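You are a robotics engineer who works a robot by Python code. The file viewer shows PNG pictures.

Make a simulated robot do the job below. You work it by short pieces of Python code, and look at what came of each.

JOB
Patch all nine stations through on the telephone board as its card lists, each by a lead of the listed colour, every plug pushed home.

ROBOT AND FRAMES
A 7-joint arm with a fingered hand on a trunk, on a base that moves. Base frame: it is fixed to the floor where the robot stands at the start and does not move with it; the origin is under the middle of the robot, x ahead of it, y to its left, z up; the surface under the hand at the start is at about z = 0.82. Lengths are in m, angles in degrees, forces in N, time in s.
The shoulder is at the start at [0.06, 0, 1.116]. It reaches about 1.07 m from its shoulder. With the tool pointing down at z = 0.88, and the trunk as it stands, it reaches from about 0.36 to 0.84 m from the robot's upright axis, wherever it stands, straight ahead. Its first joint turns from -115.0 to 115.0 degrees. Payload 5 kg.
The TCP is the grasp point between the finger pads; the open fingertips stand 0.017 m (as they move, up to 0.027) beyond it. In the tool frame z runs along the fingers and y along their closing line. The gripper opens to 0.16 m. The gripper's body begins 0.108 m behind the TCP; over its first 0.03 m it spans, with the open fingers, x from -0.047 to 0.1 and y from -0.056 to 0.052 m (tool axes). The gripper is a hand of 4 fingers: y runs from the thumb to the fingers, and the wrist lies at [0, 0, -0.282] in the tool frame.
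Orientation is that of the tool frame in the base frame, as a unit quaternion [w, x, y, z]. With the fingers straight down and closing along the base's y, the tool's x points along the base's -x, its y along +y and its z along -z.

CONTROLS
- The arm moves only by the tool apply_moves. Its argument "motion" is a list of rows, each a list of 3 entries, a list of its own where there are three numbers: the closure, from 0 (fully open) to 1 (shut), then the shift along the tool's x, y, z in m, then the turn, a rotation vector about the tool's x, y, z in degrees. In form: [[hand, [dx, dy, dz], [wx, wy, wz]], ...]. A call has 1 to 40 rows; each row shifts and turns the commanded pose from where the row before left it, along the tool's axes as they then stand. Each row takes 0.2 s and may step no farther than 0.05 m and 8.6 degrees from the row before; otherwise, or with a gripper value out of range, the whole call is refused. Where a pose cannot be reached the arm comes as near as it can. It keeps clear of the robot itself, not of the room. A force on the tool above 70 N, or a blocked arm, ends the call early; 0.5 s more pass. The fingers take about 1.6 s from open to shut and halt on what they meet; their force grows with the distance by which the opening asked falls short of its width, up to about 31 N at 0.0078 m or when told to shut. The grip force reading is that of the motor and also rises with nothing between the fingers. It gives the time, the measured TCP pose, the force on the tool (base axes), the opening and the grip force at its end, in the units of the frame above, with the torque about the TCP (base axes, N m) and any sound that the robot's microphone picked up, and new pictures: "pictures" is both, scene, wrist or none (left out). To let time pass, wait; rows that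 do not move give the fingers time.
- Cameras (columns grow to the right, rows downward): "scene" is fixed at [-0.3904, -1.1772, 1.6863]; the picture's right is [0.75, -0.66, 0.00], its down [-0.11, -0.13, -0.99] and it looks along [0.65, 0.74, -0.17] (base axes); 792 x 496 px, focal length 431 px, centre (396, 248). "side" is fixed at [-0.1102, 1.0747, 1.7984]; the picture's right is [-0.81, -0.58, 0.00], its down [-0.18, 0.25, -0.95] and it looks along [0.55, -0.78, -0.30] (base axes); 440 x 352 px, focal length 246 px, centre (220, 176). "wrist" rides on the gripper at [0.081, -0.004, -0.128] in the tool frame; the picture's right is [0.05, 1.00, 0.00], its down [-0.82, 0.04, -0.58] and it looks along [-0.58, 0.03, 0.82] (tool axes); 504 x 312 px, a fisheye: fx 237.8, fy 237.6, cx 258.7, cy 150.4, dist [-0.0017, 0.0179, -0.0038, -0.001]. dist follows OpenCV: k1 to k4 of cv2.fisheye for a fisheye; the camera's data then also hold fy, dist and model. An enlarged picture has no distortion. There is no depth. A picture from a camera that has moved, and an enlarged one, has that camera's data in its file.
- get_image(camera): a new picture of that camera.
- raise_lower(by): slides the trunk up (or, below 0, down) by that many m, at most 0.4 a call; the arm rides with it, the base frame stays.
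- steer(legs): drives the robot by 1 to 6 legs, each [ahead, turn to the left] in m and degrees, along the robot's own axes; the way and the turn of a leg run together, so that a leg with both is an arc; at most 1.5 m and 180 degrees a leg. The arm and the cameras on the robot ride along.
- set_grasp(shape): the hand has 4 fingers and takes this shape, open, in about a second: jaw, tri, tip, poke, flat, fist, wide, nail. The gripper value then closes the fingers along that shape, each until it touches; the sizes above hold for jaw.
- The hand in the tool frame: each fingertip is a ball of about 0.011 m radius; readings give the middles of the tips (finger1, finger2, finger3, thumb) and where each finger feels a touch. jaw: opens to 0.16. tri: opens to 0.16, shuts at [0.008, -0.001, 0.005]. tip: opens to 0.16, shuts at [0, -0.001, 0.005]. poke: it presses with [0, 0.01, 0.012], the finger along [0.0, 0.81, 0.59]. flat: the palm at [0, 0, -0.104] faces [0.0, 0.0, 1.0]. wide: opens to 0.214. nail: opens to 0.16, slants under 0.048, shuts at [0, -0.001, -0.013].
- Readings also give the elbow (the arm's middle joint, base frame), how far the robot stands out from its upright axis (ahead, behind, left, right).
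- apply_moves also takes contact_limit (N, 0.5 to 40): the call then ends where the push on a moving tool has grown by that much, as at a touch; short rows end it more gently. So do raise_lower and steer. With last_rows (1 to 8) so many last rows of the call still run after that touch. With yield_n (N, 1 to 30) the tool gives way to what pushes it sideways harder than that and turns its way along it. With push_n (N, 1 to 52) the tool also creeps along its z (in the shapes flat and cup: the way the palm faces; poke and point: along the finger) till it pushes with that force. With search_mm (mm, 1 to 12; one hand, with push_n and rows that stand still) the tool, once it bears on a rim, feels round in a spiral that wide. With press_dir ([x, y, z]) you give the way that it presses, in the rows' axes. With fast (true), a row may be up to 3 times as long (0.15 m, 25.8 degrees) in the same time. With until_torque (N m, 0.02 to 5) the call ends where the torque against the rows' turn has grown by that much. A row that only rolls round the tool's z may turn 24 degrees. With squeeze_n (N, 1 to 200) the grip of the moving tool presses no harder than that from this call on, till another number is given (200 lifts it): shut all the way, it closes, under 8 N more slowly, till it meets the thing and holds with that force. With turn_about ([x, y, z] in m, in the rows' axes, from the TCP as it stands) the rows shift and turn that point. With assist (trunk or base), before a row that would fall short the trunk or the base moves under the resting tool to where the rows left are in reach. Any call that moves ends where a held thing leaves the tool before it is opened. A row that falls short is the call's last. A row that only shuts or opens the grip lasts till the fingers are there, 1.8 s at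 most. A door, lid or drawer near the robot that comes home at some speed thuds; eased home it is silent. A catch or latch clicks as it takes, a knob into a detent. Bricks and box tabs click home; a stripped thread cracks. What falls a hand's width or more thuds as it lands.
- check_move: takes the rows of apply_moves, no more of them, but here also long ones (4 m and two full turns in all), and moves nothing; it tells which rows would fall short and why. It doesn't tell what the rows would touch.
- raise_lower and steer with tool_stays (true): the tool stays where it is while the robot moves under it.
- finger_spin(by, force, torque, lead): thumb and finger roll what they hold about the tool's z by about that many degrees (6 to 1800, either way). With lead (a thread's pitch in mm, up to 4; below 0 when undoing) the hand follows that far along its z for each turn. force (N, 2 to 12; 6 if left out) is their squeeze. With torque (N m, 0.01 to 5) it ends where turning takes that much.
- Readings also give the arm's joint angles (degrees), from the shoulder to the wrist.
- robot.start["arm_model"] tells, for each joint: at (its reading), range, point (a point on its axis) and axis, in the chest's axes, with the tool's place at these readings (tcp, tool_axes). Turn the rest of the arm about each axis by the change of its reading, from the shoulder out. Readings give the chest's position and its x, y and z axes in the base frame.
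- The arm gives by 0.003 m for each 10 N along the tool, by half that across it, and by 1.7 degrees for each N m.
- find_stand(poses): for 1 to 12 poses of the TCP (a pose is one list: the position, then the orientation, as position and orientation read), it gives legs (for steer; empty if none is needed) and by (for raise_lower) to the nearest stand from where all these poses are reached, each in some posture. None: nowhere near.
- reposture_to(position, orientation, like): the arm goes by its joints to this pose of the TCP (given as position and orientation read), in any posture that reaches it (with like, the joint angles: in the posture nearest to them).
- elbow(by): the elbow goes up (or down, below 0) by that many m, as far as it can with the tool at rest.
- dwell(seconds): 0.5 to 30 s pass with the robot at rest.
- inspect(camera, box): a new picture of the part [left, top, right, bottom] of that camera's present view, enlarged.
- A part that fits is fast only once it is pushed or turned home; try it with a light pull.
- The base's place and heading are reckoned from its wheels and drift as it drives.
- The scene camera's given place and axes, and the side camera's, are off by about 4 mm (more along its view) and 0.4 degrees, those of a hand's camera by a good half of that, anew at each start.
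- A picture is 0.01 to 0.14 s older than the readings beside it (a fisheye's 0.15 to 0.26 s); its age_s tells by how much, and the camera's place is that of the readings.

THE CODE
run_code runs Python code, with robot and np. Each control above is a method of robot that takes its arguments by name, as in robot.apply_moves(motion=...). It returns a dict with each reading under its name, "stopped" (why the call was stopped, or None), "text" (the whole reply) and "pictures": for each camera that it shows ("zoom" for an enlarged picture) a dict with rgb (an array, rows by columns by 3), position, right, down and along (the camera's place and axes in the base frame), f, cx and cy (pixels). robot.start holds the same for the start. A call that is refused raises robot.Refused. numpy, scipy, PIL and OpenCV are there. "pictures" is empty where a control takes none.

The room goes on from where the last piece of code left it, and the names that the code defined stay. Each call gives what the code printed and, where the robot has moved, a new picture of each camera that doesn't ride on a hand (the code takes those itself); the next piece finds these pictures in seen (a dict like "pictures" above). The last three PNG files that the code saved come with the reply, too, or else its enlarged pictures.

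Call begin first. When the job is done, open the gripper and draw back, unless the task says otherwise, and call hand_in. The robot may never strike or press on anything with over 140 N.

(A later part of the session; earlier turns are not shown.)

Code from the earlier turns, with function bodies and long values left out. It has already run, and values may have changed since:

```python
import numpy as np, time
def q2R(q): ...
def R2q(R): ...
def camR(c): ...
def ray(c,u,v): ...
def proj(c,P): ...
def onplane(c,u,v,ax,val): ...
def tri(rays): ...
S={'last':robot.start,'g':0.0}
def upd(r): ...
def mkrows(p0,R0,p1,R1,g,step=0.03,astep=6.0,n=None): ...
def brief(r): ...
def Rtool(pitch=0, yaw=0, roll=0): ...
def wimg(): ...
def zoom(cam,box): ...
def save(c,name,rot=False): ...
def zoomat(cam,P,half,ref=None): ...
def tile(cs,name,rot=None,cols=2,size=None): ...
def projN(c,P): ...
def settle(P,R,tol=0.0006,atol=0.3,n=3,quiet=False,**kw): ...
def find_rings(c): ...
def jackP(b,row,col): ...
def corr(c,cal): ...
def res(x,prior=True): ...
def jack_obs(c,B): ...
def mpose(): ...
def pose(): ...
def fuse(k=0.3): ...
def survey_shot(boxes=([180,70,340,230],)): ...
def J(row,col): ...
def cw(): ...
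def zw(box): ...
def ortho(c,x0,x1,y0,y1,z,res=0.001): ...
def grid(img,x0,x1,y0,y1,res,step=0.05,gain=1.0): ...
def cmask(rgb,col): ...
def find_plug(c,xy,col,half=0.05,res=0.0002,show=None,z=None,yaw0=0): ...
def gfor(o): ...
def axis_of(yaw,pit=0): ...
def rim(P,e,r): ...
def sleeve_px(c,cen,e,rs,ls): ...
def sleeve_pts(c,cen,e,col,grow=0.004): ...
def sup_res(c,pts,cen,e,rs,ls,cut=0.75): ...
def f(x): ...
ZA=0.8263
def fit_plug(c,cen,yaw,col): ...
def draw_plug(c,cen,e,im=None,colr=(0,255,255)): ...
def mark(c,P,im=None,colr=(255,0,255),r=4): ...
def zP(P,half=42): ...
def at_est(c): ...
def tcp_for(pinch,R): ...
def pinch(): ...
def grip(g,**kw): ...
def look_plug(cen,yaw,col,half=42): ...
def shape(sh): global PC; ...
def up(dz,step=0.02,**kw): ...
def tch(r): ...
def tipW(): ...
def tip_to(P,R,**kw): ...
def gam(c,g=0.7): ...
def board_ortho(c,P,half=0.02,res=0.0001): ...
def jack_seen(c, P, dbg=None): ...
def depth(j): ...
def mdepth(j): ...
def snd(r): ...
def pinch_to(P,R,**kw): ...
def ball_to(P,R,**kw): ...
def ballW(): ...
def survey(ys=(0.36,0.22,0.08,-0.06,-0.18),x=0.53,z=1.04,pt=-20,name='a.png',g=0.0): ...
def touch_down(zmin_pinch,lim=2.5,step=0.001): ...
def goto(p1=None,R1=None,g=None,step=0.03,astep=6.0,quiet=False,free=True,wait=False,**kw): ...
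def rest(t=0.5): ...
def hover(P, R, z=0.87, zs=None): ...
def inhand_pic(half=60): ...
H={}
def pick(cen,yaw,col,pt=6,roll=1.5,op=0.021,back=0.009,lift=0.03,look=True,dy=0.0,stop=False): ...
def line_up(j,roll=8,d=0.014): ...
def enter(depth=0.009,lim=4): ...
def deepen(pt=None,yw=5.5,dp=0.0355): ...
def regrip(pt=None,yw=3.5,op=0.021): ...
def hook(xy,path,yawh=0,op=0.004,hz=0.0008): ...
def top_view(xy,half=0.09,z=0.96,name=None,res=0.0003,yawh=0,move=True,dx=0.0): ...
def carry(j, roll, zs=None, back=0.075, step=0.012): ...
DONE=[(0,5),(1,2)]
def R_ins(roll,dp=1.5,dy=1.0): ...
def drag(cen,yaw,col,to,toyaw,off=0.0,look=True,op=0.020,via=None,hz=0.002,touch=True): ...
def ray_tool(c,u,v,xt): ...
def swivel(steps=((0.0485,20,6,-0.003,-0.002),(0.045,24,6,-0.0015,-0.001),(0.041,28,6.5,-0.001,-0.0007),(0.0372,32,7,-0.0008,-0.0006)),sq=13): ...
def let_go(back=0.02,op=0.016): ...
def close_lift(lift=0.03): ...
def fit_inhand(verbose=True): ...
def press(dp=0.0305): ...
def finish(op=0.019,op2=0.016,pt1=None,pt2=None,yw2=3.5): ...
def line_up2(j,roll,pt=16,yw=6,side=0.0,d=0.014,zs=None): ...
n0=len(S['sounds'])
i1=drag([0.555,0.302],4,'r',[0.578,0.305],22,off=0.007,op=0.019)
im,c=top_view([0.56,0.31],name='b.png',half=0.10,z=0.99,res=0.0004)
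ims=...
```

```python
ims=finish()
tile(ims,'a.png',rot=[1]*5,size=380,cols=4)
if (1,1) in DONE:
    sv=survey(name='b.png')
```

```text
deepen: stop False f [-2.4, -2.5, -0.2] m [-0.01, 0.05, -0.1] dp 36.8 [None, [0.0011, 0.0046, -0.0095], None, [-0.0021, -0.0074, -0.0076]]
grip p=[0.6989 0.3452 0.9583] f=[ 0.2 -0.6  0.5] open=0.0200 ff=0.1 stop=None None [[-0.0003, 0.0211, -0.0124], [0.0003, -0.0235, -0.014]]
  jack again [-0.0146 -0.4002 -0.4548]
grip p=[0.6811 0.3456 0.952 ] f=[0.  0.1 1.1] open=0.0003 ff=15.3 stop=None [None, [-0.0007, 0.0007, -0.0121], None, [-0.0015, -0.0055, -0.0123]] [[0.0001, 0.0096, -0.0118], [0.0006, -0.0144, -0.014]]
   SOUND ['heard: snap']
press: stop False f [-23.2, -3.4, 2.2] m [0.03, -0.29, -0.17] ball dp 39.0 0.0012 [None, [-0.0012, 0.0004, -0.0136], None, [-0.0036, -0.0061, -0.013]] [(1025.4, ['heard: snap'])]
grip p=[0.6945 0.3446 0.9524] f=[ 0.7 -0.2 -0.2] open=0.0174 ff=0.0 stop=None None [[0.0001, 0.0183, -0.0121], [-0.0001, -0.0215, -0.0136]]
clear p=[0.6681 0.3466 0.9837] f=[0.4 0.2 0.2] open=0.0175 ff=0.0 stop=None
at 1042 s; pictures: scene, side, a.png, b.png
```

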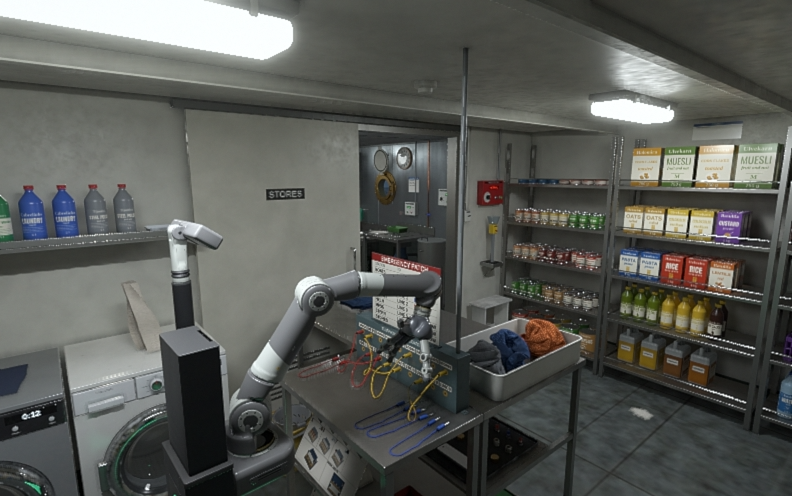

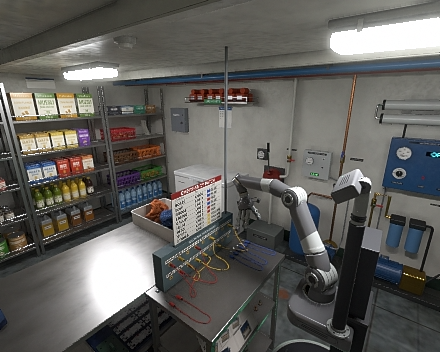

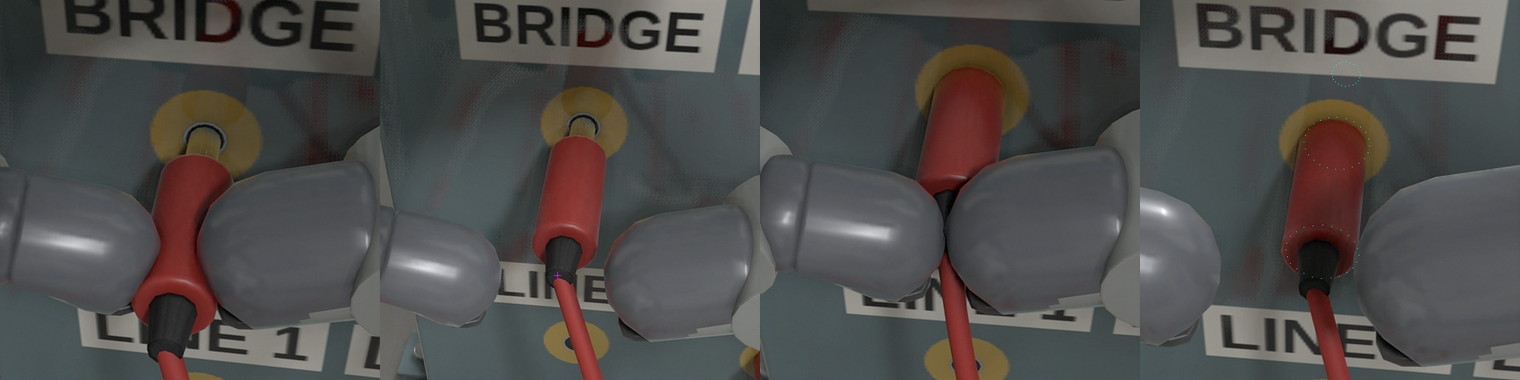

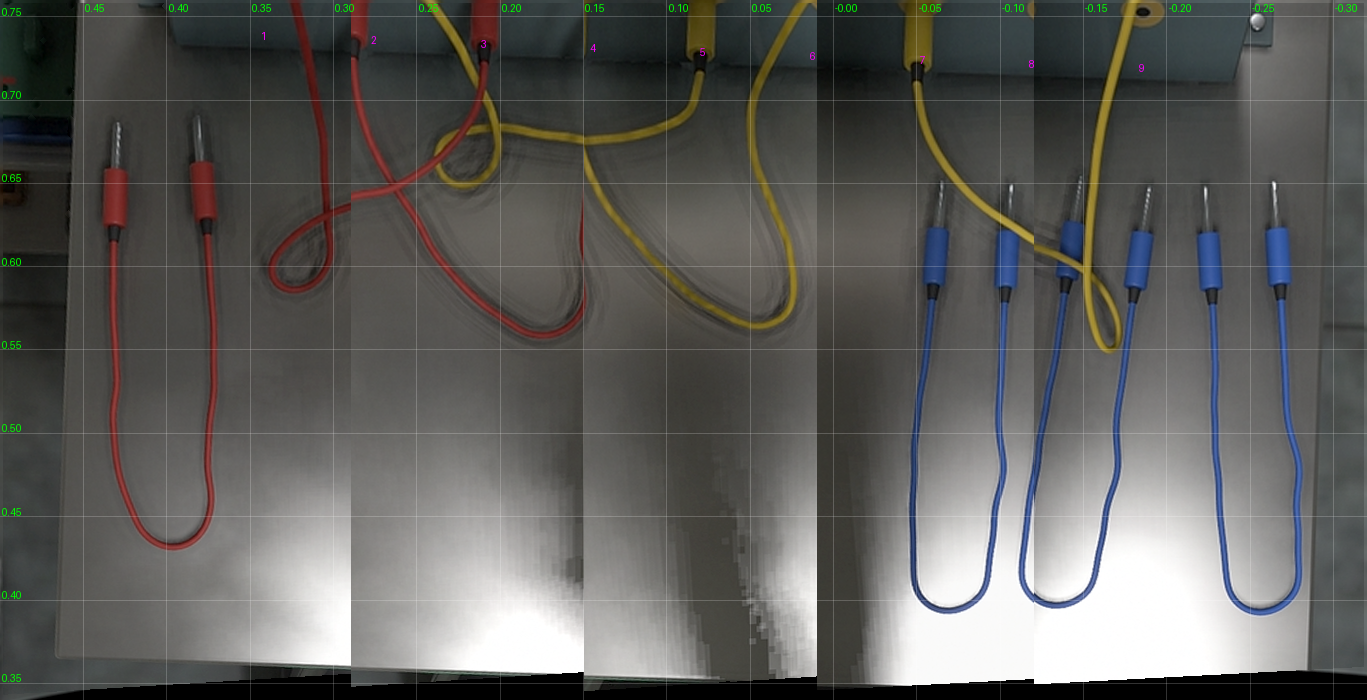

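```python
p0,R0=pose()
print(robot.check_move(motion=mkrows(p0,R0,[0.33,-0.04,0.84],Rtool(0),0.9,n=2))['text'])
ims=hook([0.428,-0.071],[[0.405,-0.069],[0.340,-0.04]])
grip(gfor(0.09))
im,c=top_view([0.52,-0.07],name='b.png',z=1.0,half=0.13,res=0.0004)
tile(ims,'a.png',rot=[1]*3,size=380,cols=3)
```

```text
every row is in reach
fingertips at the last pose, as now bent (base frame): [[0.298, 0.083, 0.855], [0.328, 0.05, 0.835], [0.358, 0.084, 0.856], [0.328, -0.134, 0.837]]
grip p=[ 0.531  -0.181   1.0387] f=[0.5 0.5 0.3] open=0.0072 ff=0.0 stop=None None [[-0.0002, 0.0101, 0.0052], [0.0001, -0.017, 0.0039]]
down [ 0.4269 -0.0702  0.8388] [None, None, None, [0.0003, -0.0172, 0.0197]]
p=[ 0.4034 -0.0703  0.8408] f=[-0.5  0.3 -0.1] open=0.0062 ff=0.1 stop=None
p=[ 0.341  -0.0407  0.8404] f=[-0.3 -0.1  0.7] open=0.0063 ff=0.1 stop=None
grip p=[ 0.346  -0.0418  0.8783] f=[ 0.3 -0.3 -0.5] open=0.0903 ff=0.0 stop=None None [[0.0, 0.0564, 0.0053], [0.0001, -0.058, 0.0035]]
at 1066 s; pictures: scene, side, b.png, a.png
```

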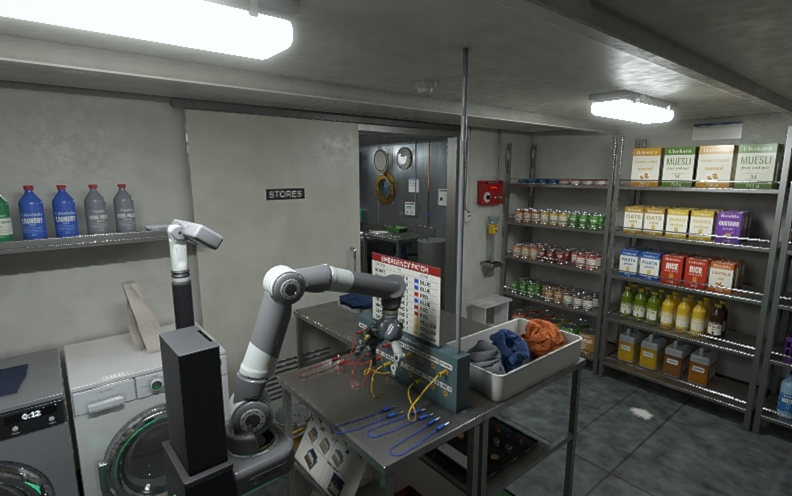

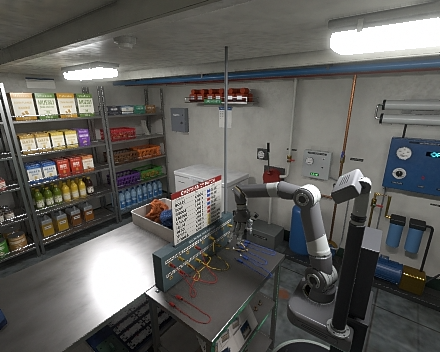

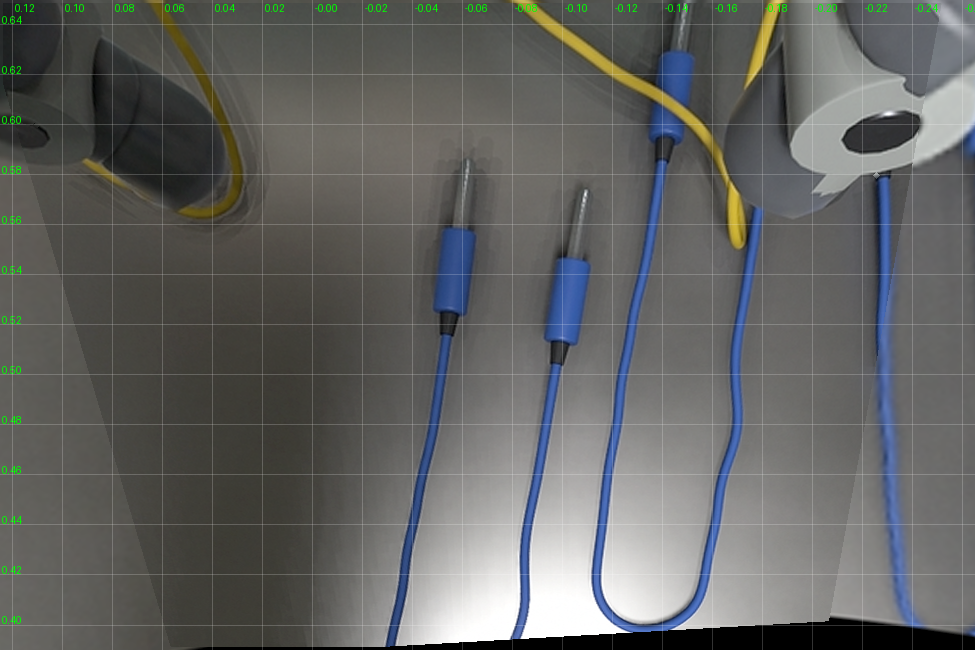

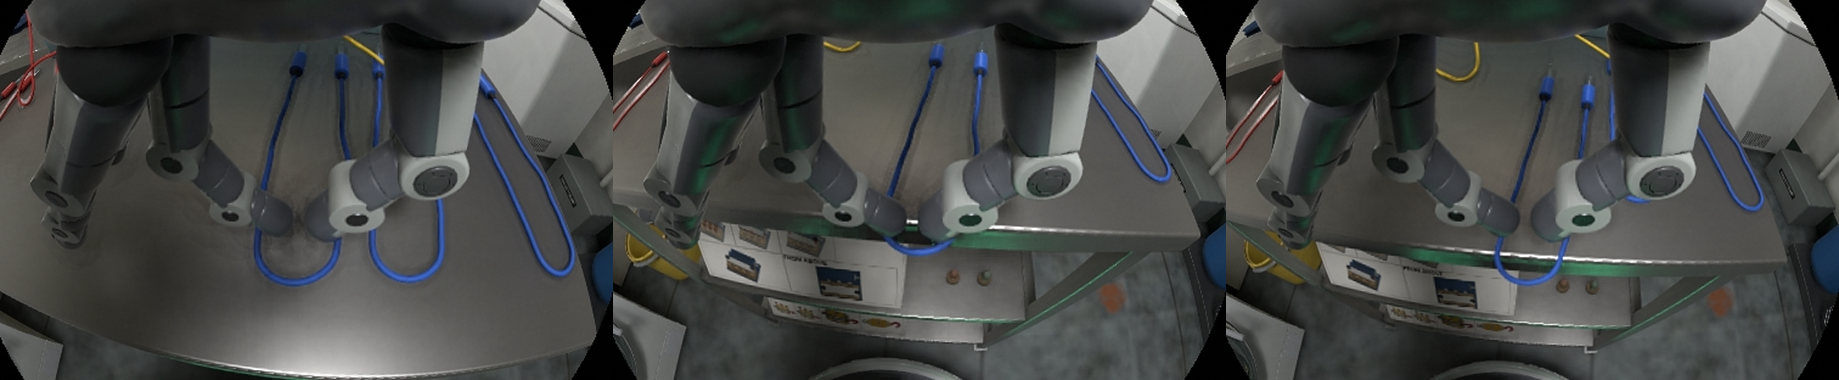

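```python
i1=drag([0.541,-0.057],-7,'b',[0.525,-0.012],0,op=0.020)
c=at_est(zP([0.525,-0.015,ZA],70)); cen,yaw,e_=fit_plug(c,np.array([0.525,-0.015]),0,'b'); print(cen,yaw,e_)
ims=pick(cen,yaw,'b',pt=9,roll=1,op=0.021)
tile(ims,'a.png',rot=[1]*4,size=400,cols=2)
if H['ok']:
    R=Rtool(9,0,2); pics=[]
    up(0.045,step=0.012)
    for q in ([0.50,0.12,0.895],[0.49,0.30,0.895],[0.49,0.44,0.895]):
        r=pinch_to(q,R,step=0.012,quiet=True,contact_limit=4); print(brief(r))
        if r['stopped']: break
    rest()
    tile([zoomat('scene',[0.52,0.15,0.85],90),zoomat('side',[0.52,0.15,0.85],60)],'b.png',size=496)
```

```text
grip p=[ 0.5193 -0.0689  1.0043] f=[-0.1  0.6 -1.1] open=0.0202 ff=0.0 stop=None None [[0.0, 0.0202, 0.0061], [0.0006, -0.0228, 0.0035]]
plug [ 0.5391 -0.0583  0.8263] -7.1 0.82
down [ 0.5386 -0.0578  0.8397] [None, None, None, [0.0024, -0.0249, 0.0183]]
grip p=[ 0.5381 -0.0582  0.8406] f=[ 0.4 -0.4  1.8] open=0.0053 ff=3.1 stop=None [None, [-0.0009, 0.0041, 0.01], None, [-0.0004, -0.006, 0.0095]] [[-0.001, 0.0106, 0.0051], [0.0, -0.0145, 0.0038]]
dragged p=[ 0.5243 -0.0131  0.8425] f=[ 0.8 -1.2  3.7] open=0.0028 ff=3.1 stop=None
grip p=[ 0.5245 -0.013   0.8427] f=[ 0.1  0.2 -0.2] open=0.0195 ff=0.0 stop=None None [[-0.0003, 0.0197, 0.006], [-0.0001, -0.0234, 0.0046]]
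[ 0.5278 -0.0162  0.8263] -0.4710011528705758 0.7069569734251713
grip p=[ 0.5233 -0.0125  0.9335] f=[ 0.8  0.2 -0.2] open=0.0232 ff=0.1 stop=None None [[0.0002, 0.0185, -0.0129], [-0.0001, -0.0257, -0.0141]]
plug [ 0.5286 -0.0171  0.8263] -0.8 1.06
low look [-2.1977  1.3989  0.    ] -0.9 7.9
down [ 0.5166 -0.0159  0.819 ] [0.1, 0.3, 1.5] [None, None, None, [0.0074, -0.0157, -0.0022]]
grip p=[ 0.5167 -0.0134  0.8198] f=[-1.3  1.4  4.8] open=0.0080 ff=4.7 stop=None [[0.0315, 0.1192, -0.0018], [-0.0005, 0.0054, -0.0089], [-0.0297, 0.1073, 0.0065], [0.0012, -0.0081, -0.0104]] [[0.0002, 0.0144, -0.0122], [0.0003, -0.0184, -0.0146]]
lifted p=[ 0.5178 -0.0162  0.8475] f=[ 1.  -0.6 -0.6] open=0.0078 ff=5.0 stop=None [None, [-0.0004, 0.0044, -0.0091], None, [0.0013, -0.0073, -0.0105]]
grip p=[ 0.5178 -0.0163  0.8474] f=[ 0.3 -0.2 -0.4] open=0.0071 ff=18.3 stop=None [None, [0.0003, 0.0054, -0.0102], None, [0.0012, -0.0079, -0.0109]] [[-0.0006, 0.0126, -0.0113], [0.0, -0.017, -0.0148]]
in hand: fwd 12.2 y -0.8 yaw -0.1 pitch 11.2 rms 1.5
p=[0.5013 0.121  0.8867] f=[ 0.3  0.7 -1.1] open=0.0057 ff=17.9 stop=None
p=[0.4886 0.3008 0.8894] f=[ 0.1  0.5 -1.1] open=0.0056 ff=18.1 stop=None
p=[0.4916 0.442  0.8876] f=[-0.5  0.  -1.2] open=0.0054 ff=17.6 stop=None
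at 1121 s; pictures: scene, side, a.png, b.png
```

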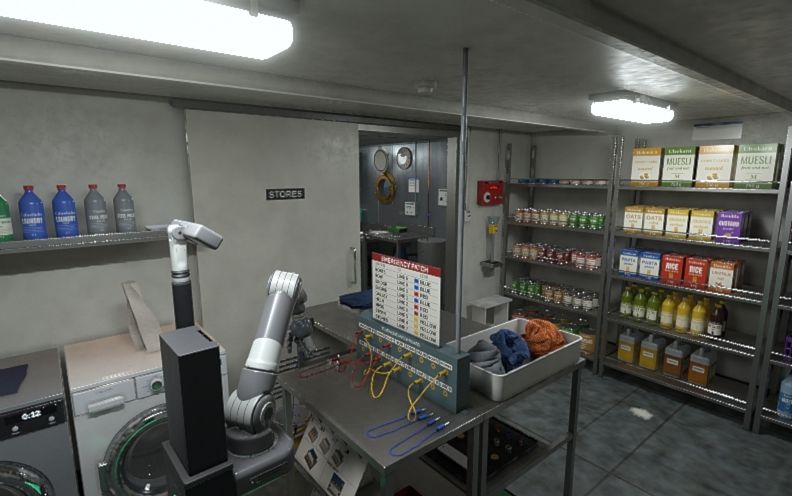

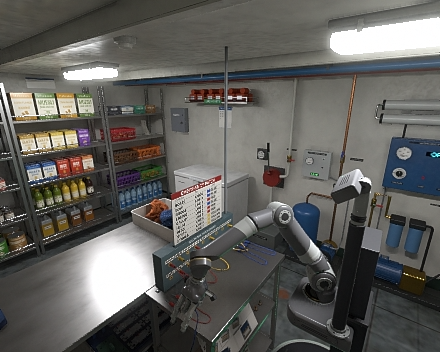

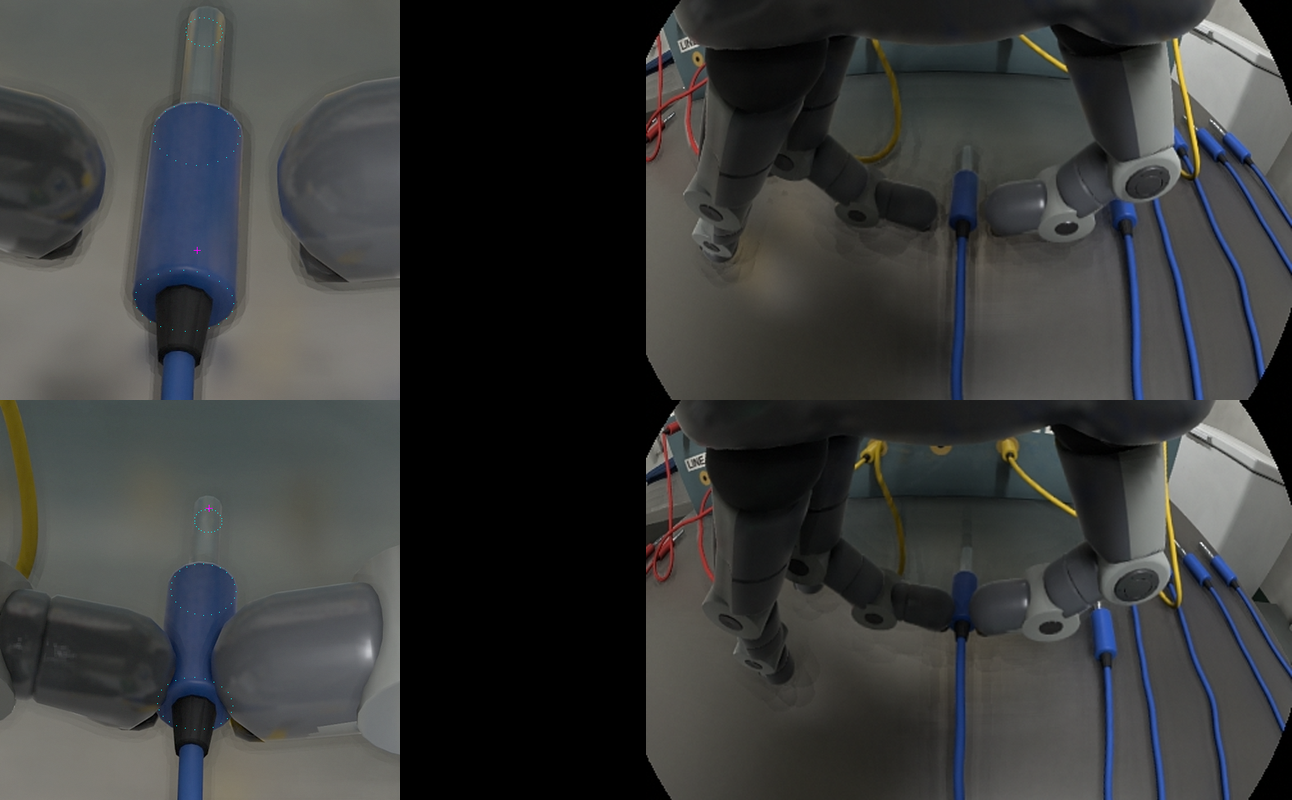

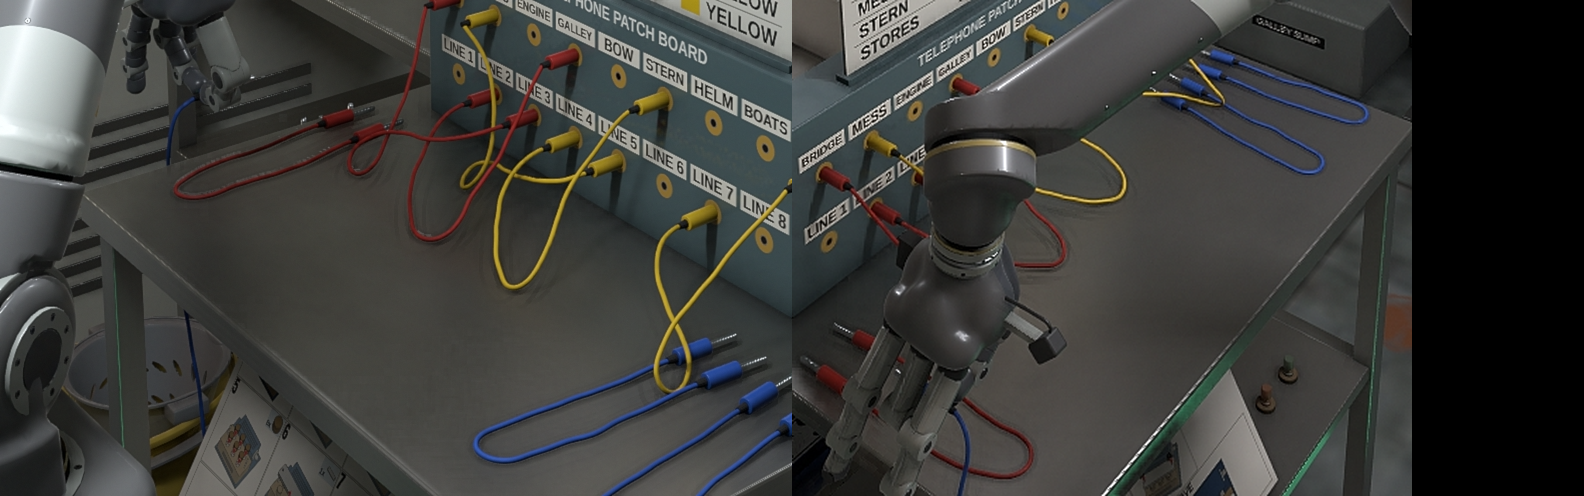

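```python
r=rest(2); print(brief(r),tch(r),S['sounds'][-2:])
a=zoom('scene',[250,340,360,480]); b=zoom('side',[165,290,245,352]); w=cw()
tile([a,b],'a.png',size=496); save(w,'b.png',True)
p,R=pose(); print('boot',pinch()-axis_of(0)*0.014)
for zt in (1.30,1.35):
    print(robot.check_move(motion=mkrows(p,R,[0.49,0.50,zt],R,1.0,n=4))['text'])
```

```text
p=[0.4914 0.4415 0.8875] f=[-0.2  0.6 -1. ] open=0.0050 ff=17.8 stop=None [None, [0.0005, 0.0057, -0.0086], None, [0.0, -0.0077, -0.0093]] [(939.2, ['heard: snap']), (1025.4, ['heard: snap'])]
boot [0.4762 0.4402 0.8945]
would fall short: row 4 (row 4: the arm is stretched; short by 0.104 m and 0.0 degrees; the last pose is in reach with the trunk moved by 0.25 m; with assist the robot looks for a place from which the rows are in reach)
fingertips at the last pose, as now bent (base frame): [[0.461, 0.595, 1.296], [0.488, 0.511, 1.314], [0.52, 0.595, 1.306], [0.488, 0.483, 1.315]]
would fall short: row 3, 4 (row 3: the arm is stretched; short by 0.032 m and 0.0 degrees; the last pose is in reach with the trunk moved by 0.3 m; with assist the robot looks for a place from which the rows are in reach)
fingertips at the last pose, as now bent (base frame): [[0.461, 0.595, 1.346], [0.488, 0.511, 1.364], [0.52, 0.595, 1.356], [0.487, 0.483, 1.365]]
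at 1126 s; pictures: scene, side, a.png, b.png
```

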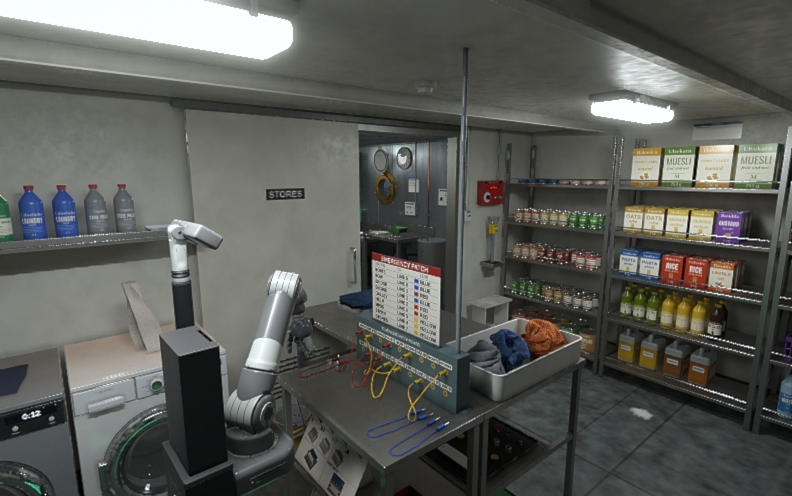

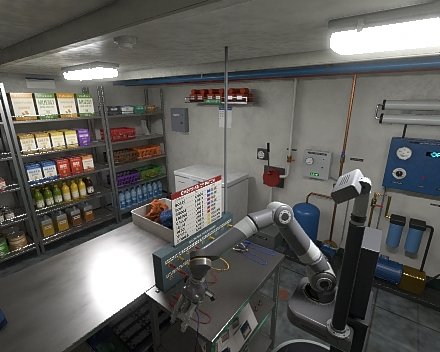

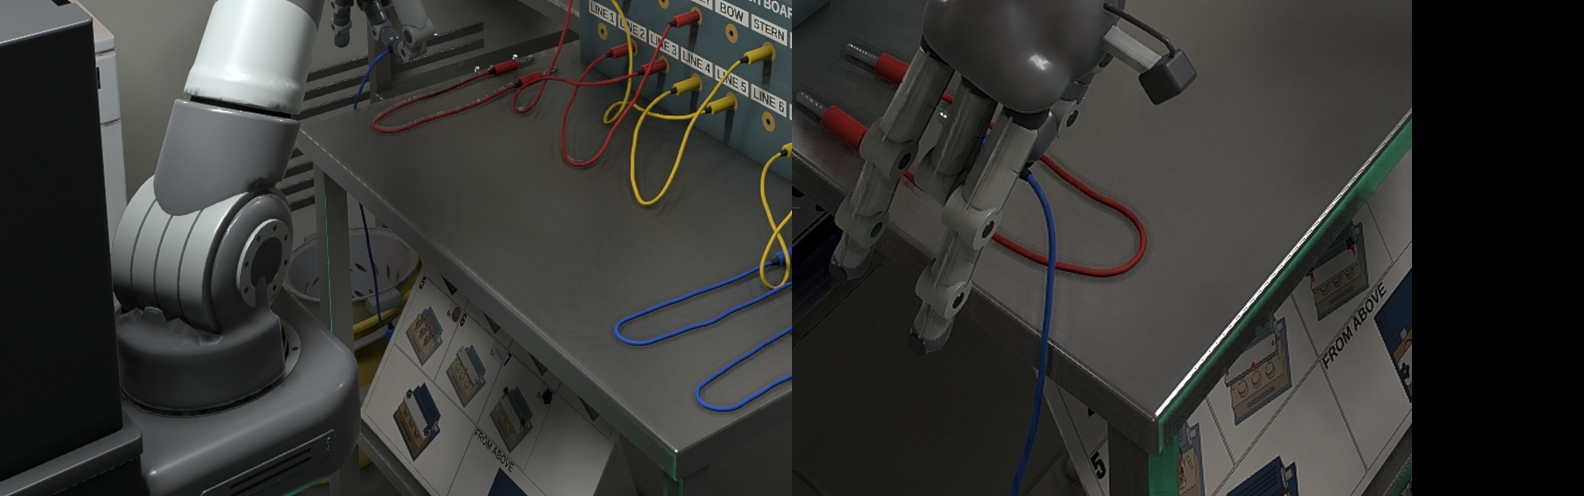

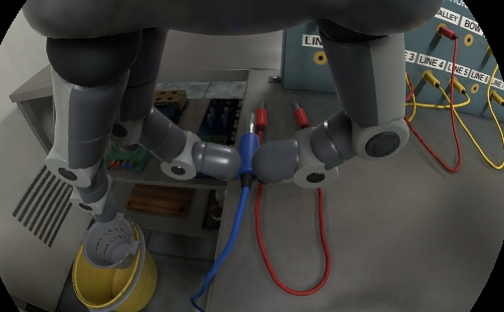

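```python
import inspect as _ins
r=robot.dwell(seconds=0.5)
print(r['text'])
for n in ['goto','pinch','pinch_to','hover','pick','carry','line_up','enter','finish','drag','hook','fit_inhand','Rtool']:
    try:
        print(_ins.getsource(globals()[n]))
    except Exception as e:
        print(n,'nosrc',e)
a=robot.get_image(camera='side')['pictures']['side']
b=robot.get_image(camera='scene')['pictures']['scene']
c=robot.get_image(camera='wrist')['pictures']['wrist']
from PIL import Image
Image.fromarray(a['rgb']).resize((880,704)).save('s1.png')
Image.fromarray(c['rgb']).resize((1008,624)).save('s2.png')
```

```text
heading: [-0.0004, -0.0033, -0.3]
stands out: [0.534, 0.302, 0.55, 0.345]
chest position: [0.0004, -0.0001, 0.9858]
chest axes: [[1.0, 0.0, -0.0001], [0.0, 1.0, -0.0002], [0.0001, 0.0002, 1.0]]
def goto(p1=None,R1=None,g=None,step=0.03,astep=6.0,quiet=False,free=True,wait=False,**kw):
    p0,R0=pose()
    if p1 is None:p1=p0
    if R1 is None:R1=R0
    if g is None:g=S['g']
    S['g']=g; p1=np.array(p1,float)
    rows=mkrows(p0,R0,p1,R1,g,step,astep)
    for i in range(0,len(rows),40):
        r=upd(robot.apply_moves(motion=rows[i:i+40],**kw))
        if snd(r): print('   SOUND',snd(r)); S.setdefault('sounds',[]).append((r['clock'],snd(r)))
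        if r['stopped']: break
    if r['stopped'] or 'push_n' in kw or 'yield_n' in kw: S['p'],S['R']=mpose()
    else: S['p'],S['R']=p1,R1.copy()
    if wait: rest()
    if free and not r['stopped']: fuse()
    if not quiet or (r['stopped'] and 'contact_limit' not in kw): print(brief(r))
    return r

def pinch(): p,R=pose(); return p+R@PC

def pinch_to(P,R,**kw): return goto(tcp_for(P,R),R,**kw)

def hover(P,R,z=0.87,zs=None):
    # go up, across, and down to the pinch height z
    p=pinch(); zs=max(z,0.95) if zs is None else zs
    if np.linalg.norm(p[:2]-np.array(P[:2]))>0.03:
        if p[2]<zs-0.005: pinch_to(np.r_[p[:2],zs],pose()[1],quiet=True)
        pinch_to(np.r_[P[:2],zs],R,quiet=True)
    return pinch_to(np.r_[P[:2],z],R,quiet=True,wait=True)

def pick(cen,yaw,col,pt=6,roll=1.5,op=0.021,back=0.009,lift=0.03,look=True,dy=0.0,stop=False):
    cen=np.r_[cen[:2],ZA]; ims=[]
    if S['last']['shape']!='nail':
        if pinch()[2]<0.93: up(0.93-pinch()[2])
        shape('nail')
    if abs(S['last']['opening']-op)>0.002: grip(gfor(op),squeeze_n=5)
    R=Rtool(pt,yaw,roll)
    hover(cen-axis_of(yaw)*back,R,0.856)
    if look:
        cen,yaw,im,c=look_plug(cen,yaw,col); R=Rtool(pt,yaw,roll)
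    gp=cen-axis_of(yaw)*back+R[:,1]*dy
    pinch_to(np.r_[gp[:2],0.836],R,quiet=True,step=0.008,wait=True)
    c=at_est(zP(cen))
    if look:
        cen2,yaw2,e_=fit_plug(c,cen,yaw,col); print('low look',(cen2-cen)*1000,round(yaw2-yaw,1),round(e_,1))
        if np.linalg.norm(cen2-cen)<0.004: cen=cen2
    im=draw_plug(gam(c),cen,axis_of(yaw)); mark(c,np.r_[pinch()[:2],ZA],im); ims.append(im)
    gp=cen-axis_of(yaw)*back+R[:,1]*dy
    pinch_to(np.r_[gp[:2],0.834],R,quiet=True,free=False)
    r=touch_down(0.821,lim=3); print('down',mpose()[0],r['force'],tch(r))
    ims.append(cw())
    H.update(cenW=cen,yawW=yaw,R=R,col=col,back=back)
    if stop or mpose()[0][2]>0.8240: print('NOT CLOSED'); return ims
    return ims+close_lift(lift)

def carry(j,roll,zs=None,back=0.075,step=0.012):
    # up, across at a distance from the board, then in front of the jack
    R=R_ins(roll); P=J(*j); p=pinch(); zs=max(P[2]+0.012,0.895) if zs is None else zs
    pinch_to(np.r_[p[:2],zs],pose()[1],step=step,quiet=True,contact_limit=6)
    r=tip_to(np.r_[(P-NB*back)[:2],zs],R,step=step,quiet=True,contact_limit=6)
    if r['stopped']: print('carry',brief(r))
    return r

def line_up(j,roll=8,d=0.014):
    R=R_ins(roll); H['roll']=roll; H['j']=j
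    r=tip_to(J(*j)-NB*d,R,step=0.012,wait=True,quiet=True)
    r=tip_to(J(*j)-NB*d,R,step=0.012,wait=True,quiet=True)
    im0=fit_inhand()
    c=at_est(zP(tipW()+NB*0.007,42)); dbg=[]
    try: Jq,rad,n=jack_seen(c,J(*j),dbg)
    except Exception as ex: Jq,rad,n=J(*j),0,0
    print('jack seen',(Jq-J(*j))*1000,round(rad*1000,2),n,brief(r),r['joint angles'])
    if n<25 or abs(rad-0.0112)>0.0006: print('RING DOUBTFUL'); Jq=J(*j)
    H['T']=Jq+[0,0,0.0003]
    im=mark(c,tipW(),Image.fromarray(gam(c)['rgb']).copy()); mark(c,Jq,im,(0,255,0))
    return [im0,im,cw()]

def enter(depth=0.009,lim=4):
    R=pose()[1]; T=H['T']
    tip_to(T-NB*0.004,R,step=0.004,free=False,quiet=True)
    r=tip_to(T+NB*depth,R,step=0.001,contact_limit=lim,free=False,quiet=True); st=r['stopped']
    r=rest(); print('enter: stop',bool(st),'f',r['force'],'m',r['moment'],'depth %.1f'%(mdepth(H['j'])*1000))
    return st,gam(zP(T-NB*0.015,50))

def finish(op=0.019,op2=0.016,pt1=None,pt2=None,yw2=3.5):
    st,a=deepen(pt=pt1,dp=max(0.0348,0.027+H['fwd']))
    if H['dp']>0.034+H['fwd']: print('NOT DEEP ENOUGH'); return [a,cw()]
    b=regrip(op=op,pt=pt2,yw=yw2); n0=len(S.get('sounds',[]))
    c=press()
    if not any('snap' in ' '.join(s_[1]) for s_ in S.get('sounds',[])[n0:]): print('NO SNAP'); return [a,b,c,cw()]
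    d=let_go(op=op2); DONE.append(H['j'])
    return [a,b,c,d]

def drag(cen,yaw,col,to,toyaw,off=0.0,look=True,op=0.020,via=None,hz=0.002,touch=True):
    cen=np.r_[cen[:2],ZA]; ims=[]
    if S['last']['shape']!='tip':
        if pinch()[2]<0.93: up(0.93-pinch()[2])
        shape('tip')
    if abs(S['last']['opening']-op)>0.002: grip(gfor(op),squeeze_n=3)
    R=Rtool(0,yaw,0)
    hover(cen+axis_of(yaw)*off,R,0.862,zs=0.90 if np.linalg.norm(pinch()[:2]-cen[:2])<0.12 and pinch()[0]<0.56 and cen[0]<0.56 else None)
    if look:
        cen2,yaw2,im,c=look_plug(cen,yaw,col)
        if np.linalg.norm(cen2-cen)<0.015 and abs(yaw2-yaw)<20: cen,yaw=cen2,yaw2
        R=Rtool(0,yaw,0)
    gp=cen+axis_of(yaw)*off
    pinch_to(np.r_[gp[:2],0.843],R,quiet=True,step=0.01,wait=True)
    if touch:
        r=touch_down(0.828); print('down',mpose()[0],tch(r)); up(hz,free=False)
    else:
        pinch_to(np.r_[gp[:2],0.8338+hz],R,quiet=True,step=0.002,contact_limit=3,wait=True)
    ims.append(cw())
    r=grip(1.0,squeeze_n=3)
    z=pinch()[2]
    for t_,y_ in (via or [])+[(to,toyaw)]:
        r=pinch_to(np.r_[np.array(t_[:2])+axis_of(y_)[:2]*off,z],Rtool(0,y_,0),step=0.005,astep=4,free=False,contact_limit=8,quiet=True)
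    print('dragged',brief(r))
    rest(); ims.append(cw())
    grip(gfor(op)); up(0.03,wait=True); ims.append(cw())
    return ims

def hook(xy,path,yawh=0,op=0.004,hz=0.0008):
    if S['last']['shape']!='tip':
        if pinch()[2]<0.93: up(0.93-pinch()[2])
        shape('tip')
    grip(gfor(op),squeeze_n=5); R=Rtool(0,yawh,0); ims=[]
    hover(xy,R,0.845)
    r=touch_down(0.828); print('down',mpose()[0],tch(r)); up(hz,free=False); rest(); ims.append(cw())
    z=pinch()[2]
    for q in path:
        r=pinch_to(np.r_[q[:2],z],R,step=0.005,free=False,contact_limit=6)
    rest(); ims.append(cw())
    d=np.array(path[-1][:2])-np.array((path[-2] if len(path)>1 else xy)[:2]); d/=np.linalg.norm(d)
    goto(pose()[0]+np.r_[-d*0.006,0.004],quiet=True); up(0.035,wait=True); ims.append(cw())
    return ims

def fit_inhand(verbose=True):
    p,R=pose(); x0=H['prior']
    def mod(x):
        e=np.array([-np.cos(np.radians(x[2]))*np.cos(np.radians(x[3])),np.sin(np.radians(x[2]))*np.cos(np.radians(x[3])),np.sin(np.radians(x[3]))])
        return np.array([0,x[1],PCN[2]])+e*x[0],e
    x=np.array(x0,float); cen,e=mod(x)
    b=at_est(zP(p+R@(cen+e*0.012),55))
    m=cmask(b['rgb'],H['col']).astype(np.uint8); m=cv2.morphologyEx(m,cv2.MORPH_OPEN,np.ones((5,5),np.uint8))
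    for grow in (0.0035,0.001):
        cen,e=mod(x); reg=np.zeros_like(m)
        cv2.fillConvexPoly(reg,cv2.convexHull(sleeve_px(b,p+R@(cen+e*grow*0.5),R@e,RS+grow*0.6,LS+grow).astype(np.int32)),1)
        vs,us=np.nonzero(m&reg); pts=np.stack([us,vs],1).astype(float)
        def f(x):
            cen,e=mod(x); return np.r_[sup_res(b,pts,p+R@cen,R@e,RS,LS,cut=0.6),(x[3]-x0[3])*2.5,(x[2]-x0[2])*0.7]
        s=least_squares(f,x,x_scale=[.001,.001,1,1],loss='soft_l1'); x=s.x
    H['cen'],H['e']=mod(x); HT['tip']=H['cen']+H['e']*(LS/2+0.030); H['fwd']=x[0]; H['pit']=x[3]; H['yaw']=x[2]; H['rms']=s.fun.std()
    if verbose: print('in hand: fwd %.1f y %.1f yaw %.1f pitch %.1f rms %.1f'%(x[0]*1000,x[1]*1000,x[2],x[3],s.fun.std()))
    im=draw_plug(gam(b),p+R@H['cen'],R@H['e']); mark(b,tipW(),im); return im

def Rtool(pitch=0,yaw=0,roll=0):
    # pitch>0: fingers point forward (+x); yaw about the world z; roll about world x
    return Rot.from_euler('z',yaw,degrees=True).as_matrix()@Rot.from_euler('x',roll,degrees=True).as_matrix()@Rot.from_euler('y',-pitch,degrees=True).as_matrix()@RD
at 1129 s; pictures: scene, side, s1.png, s2.png
```

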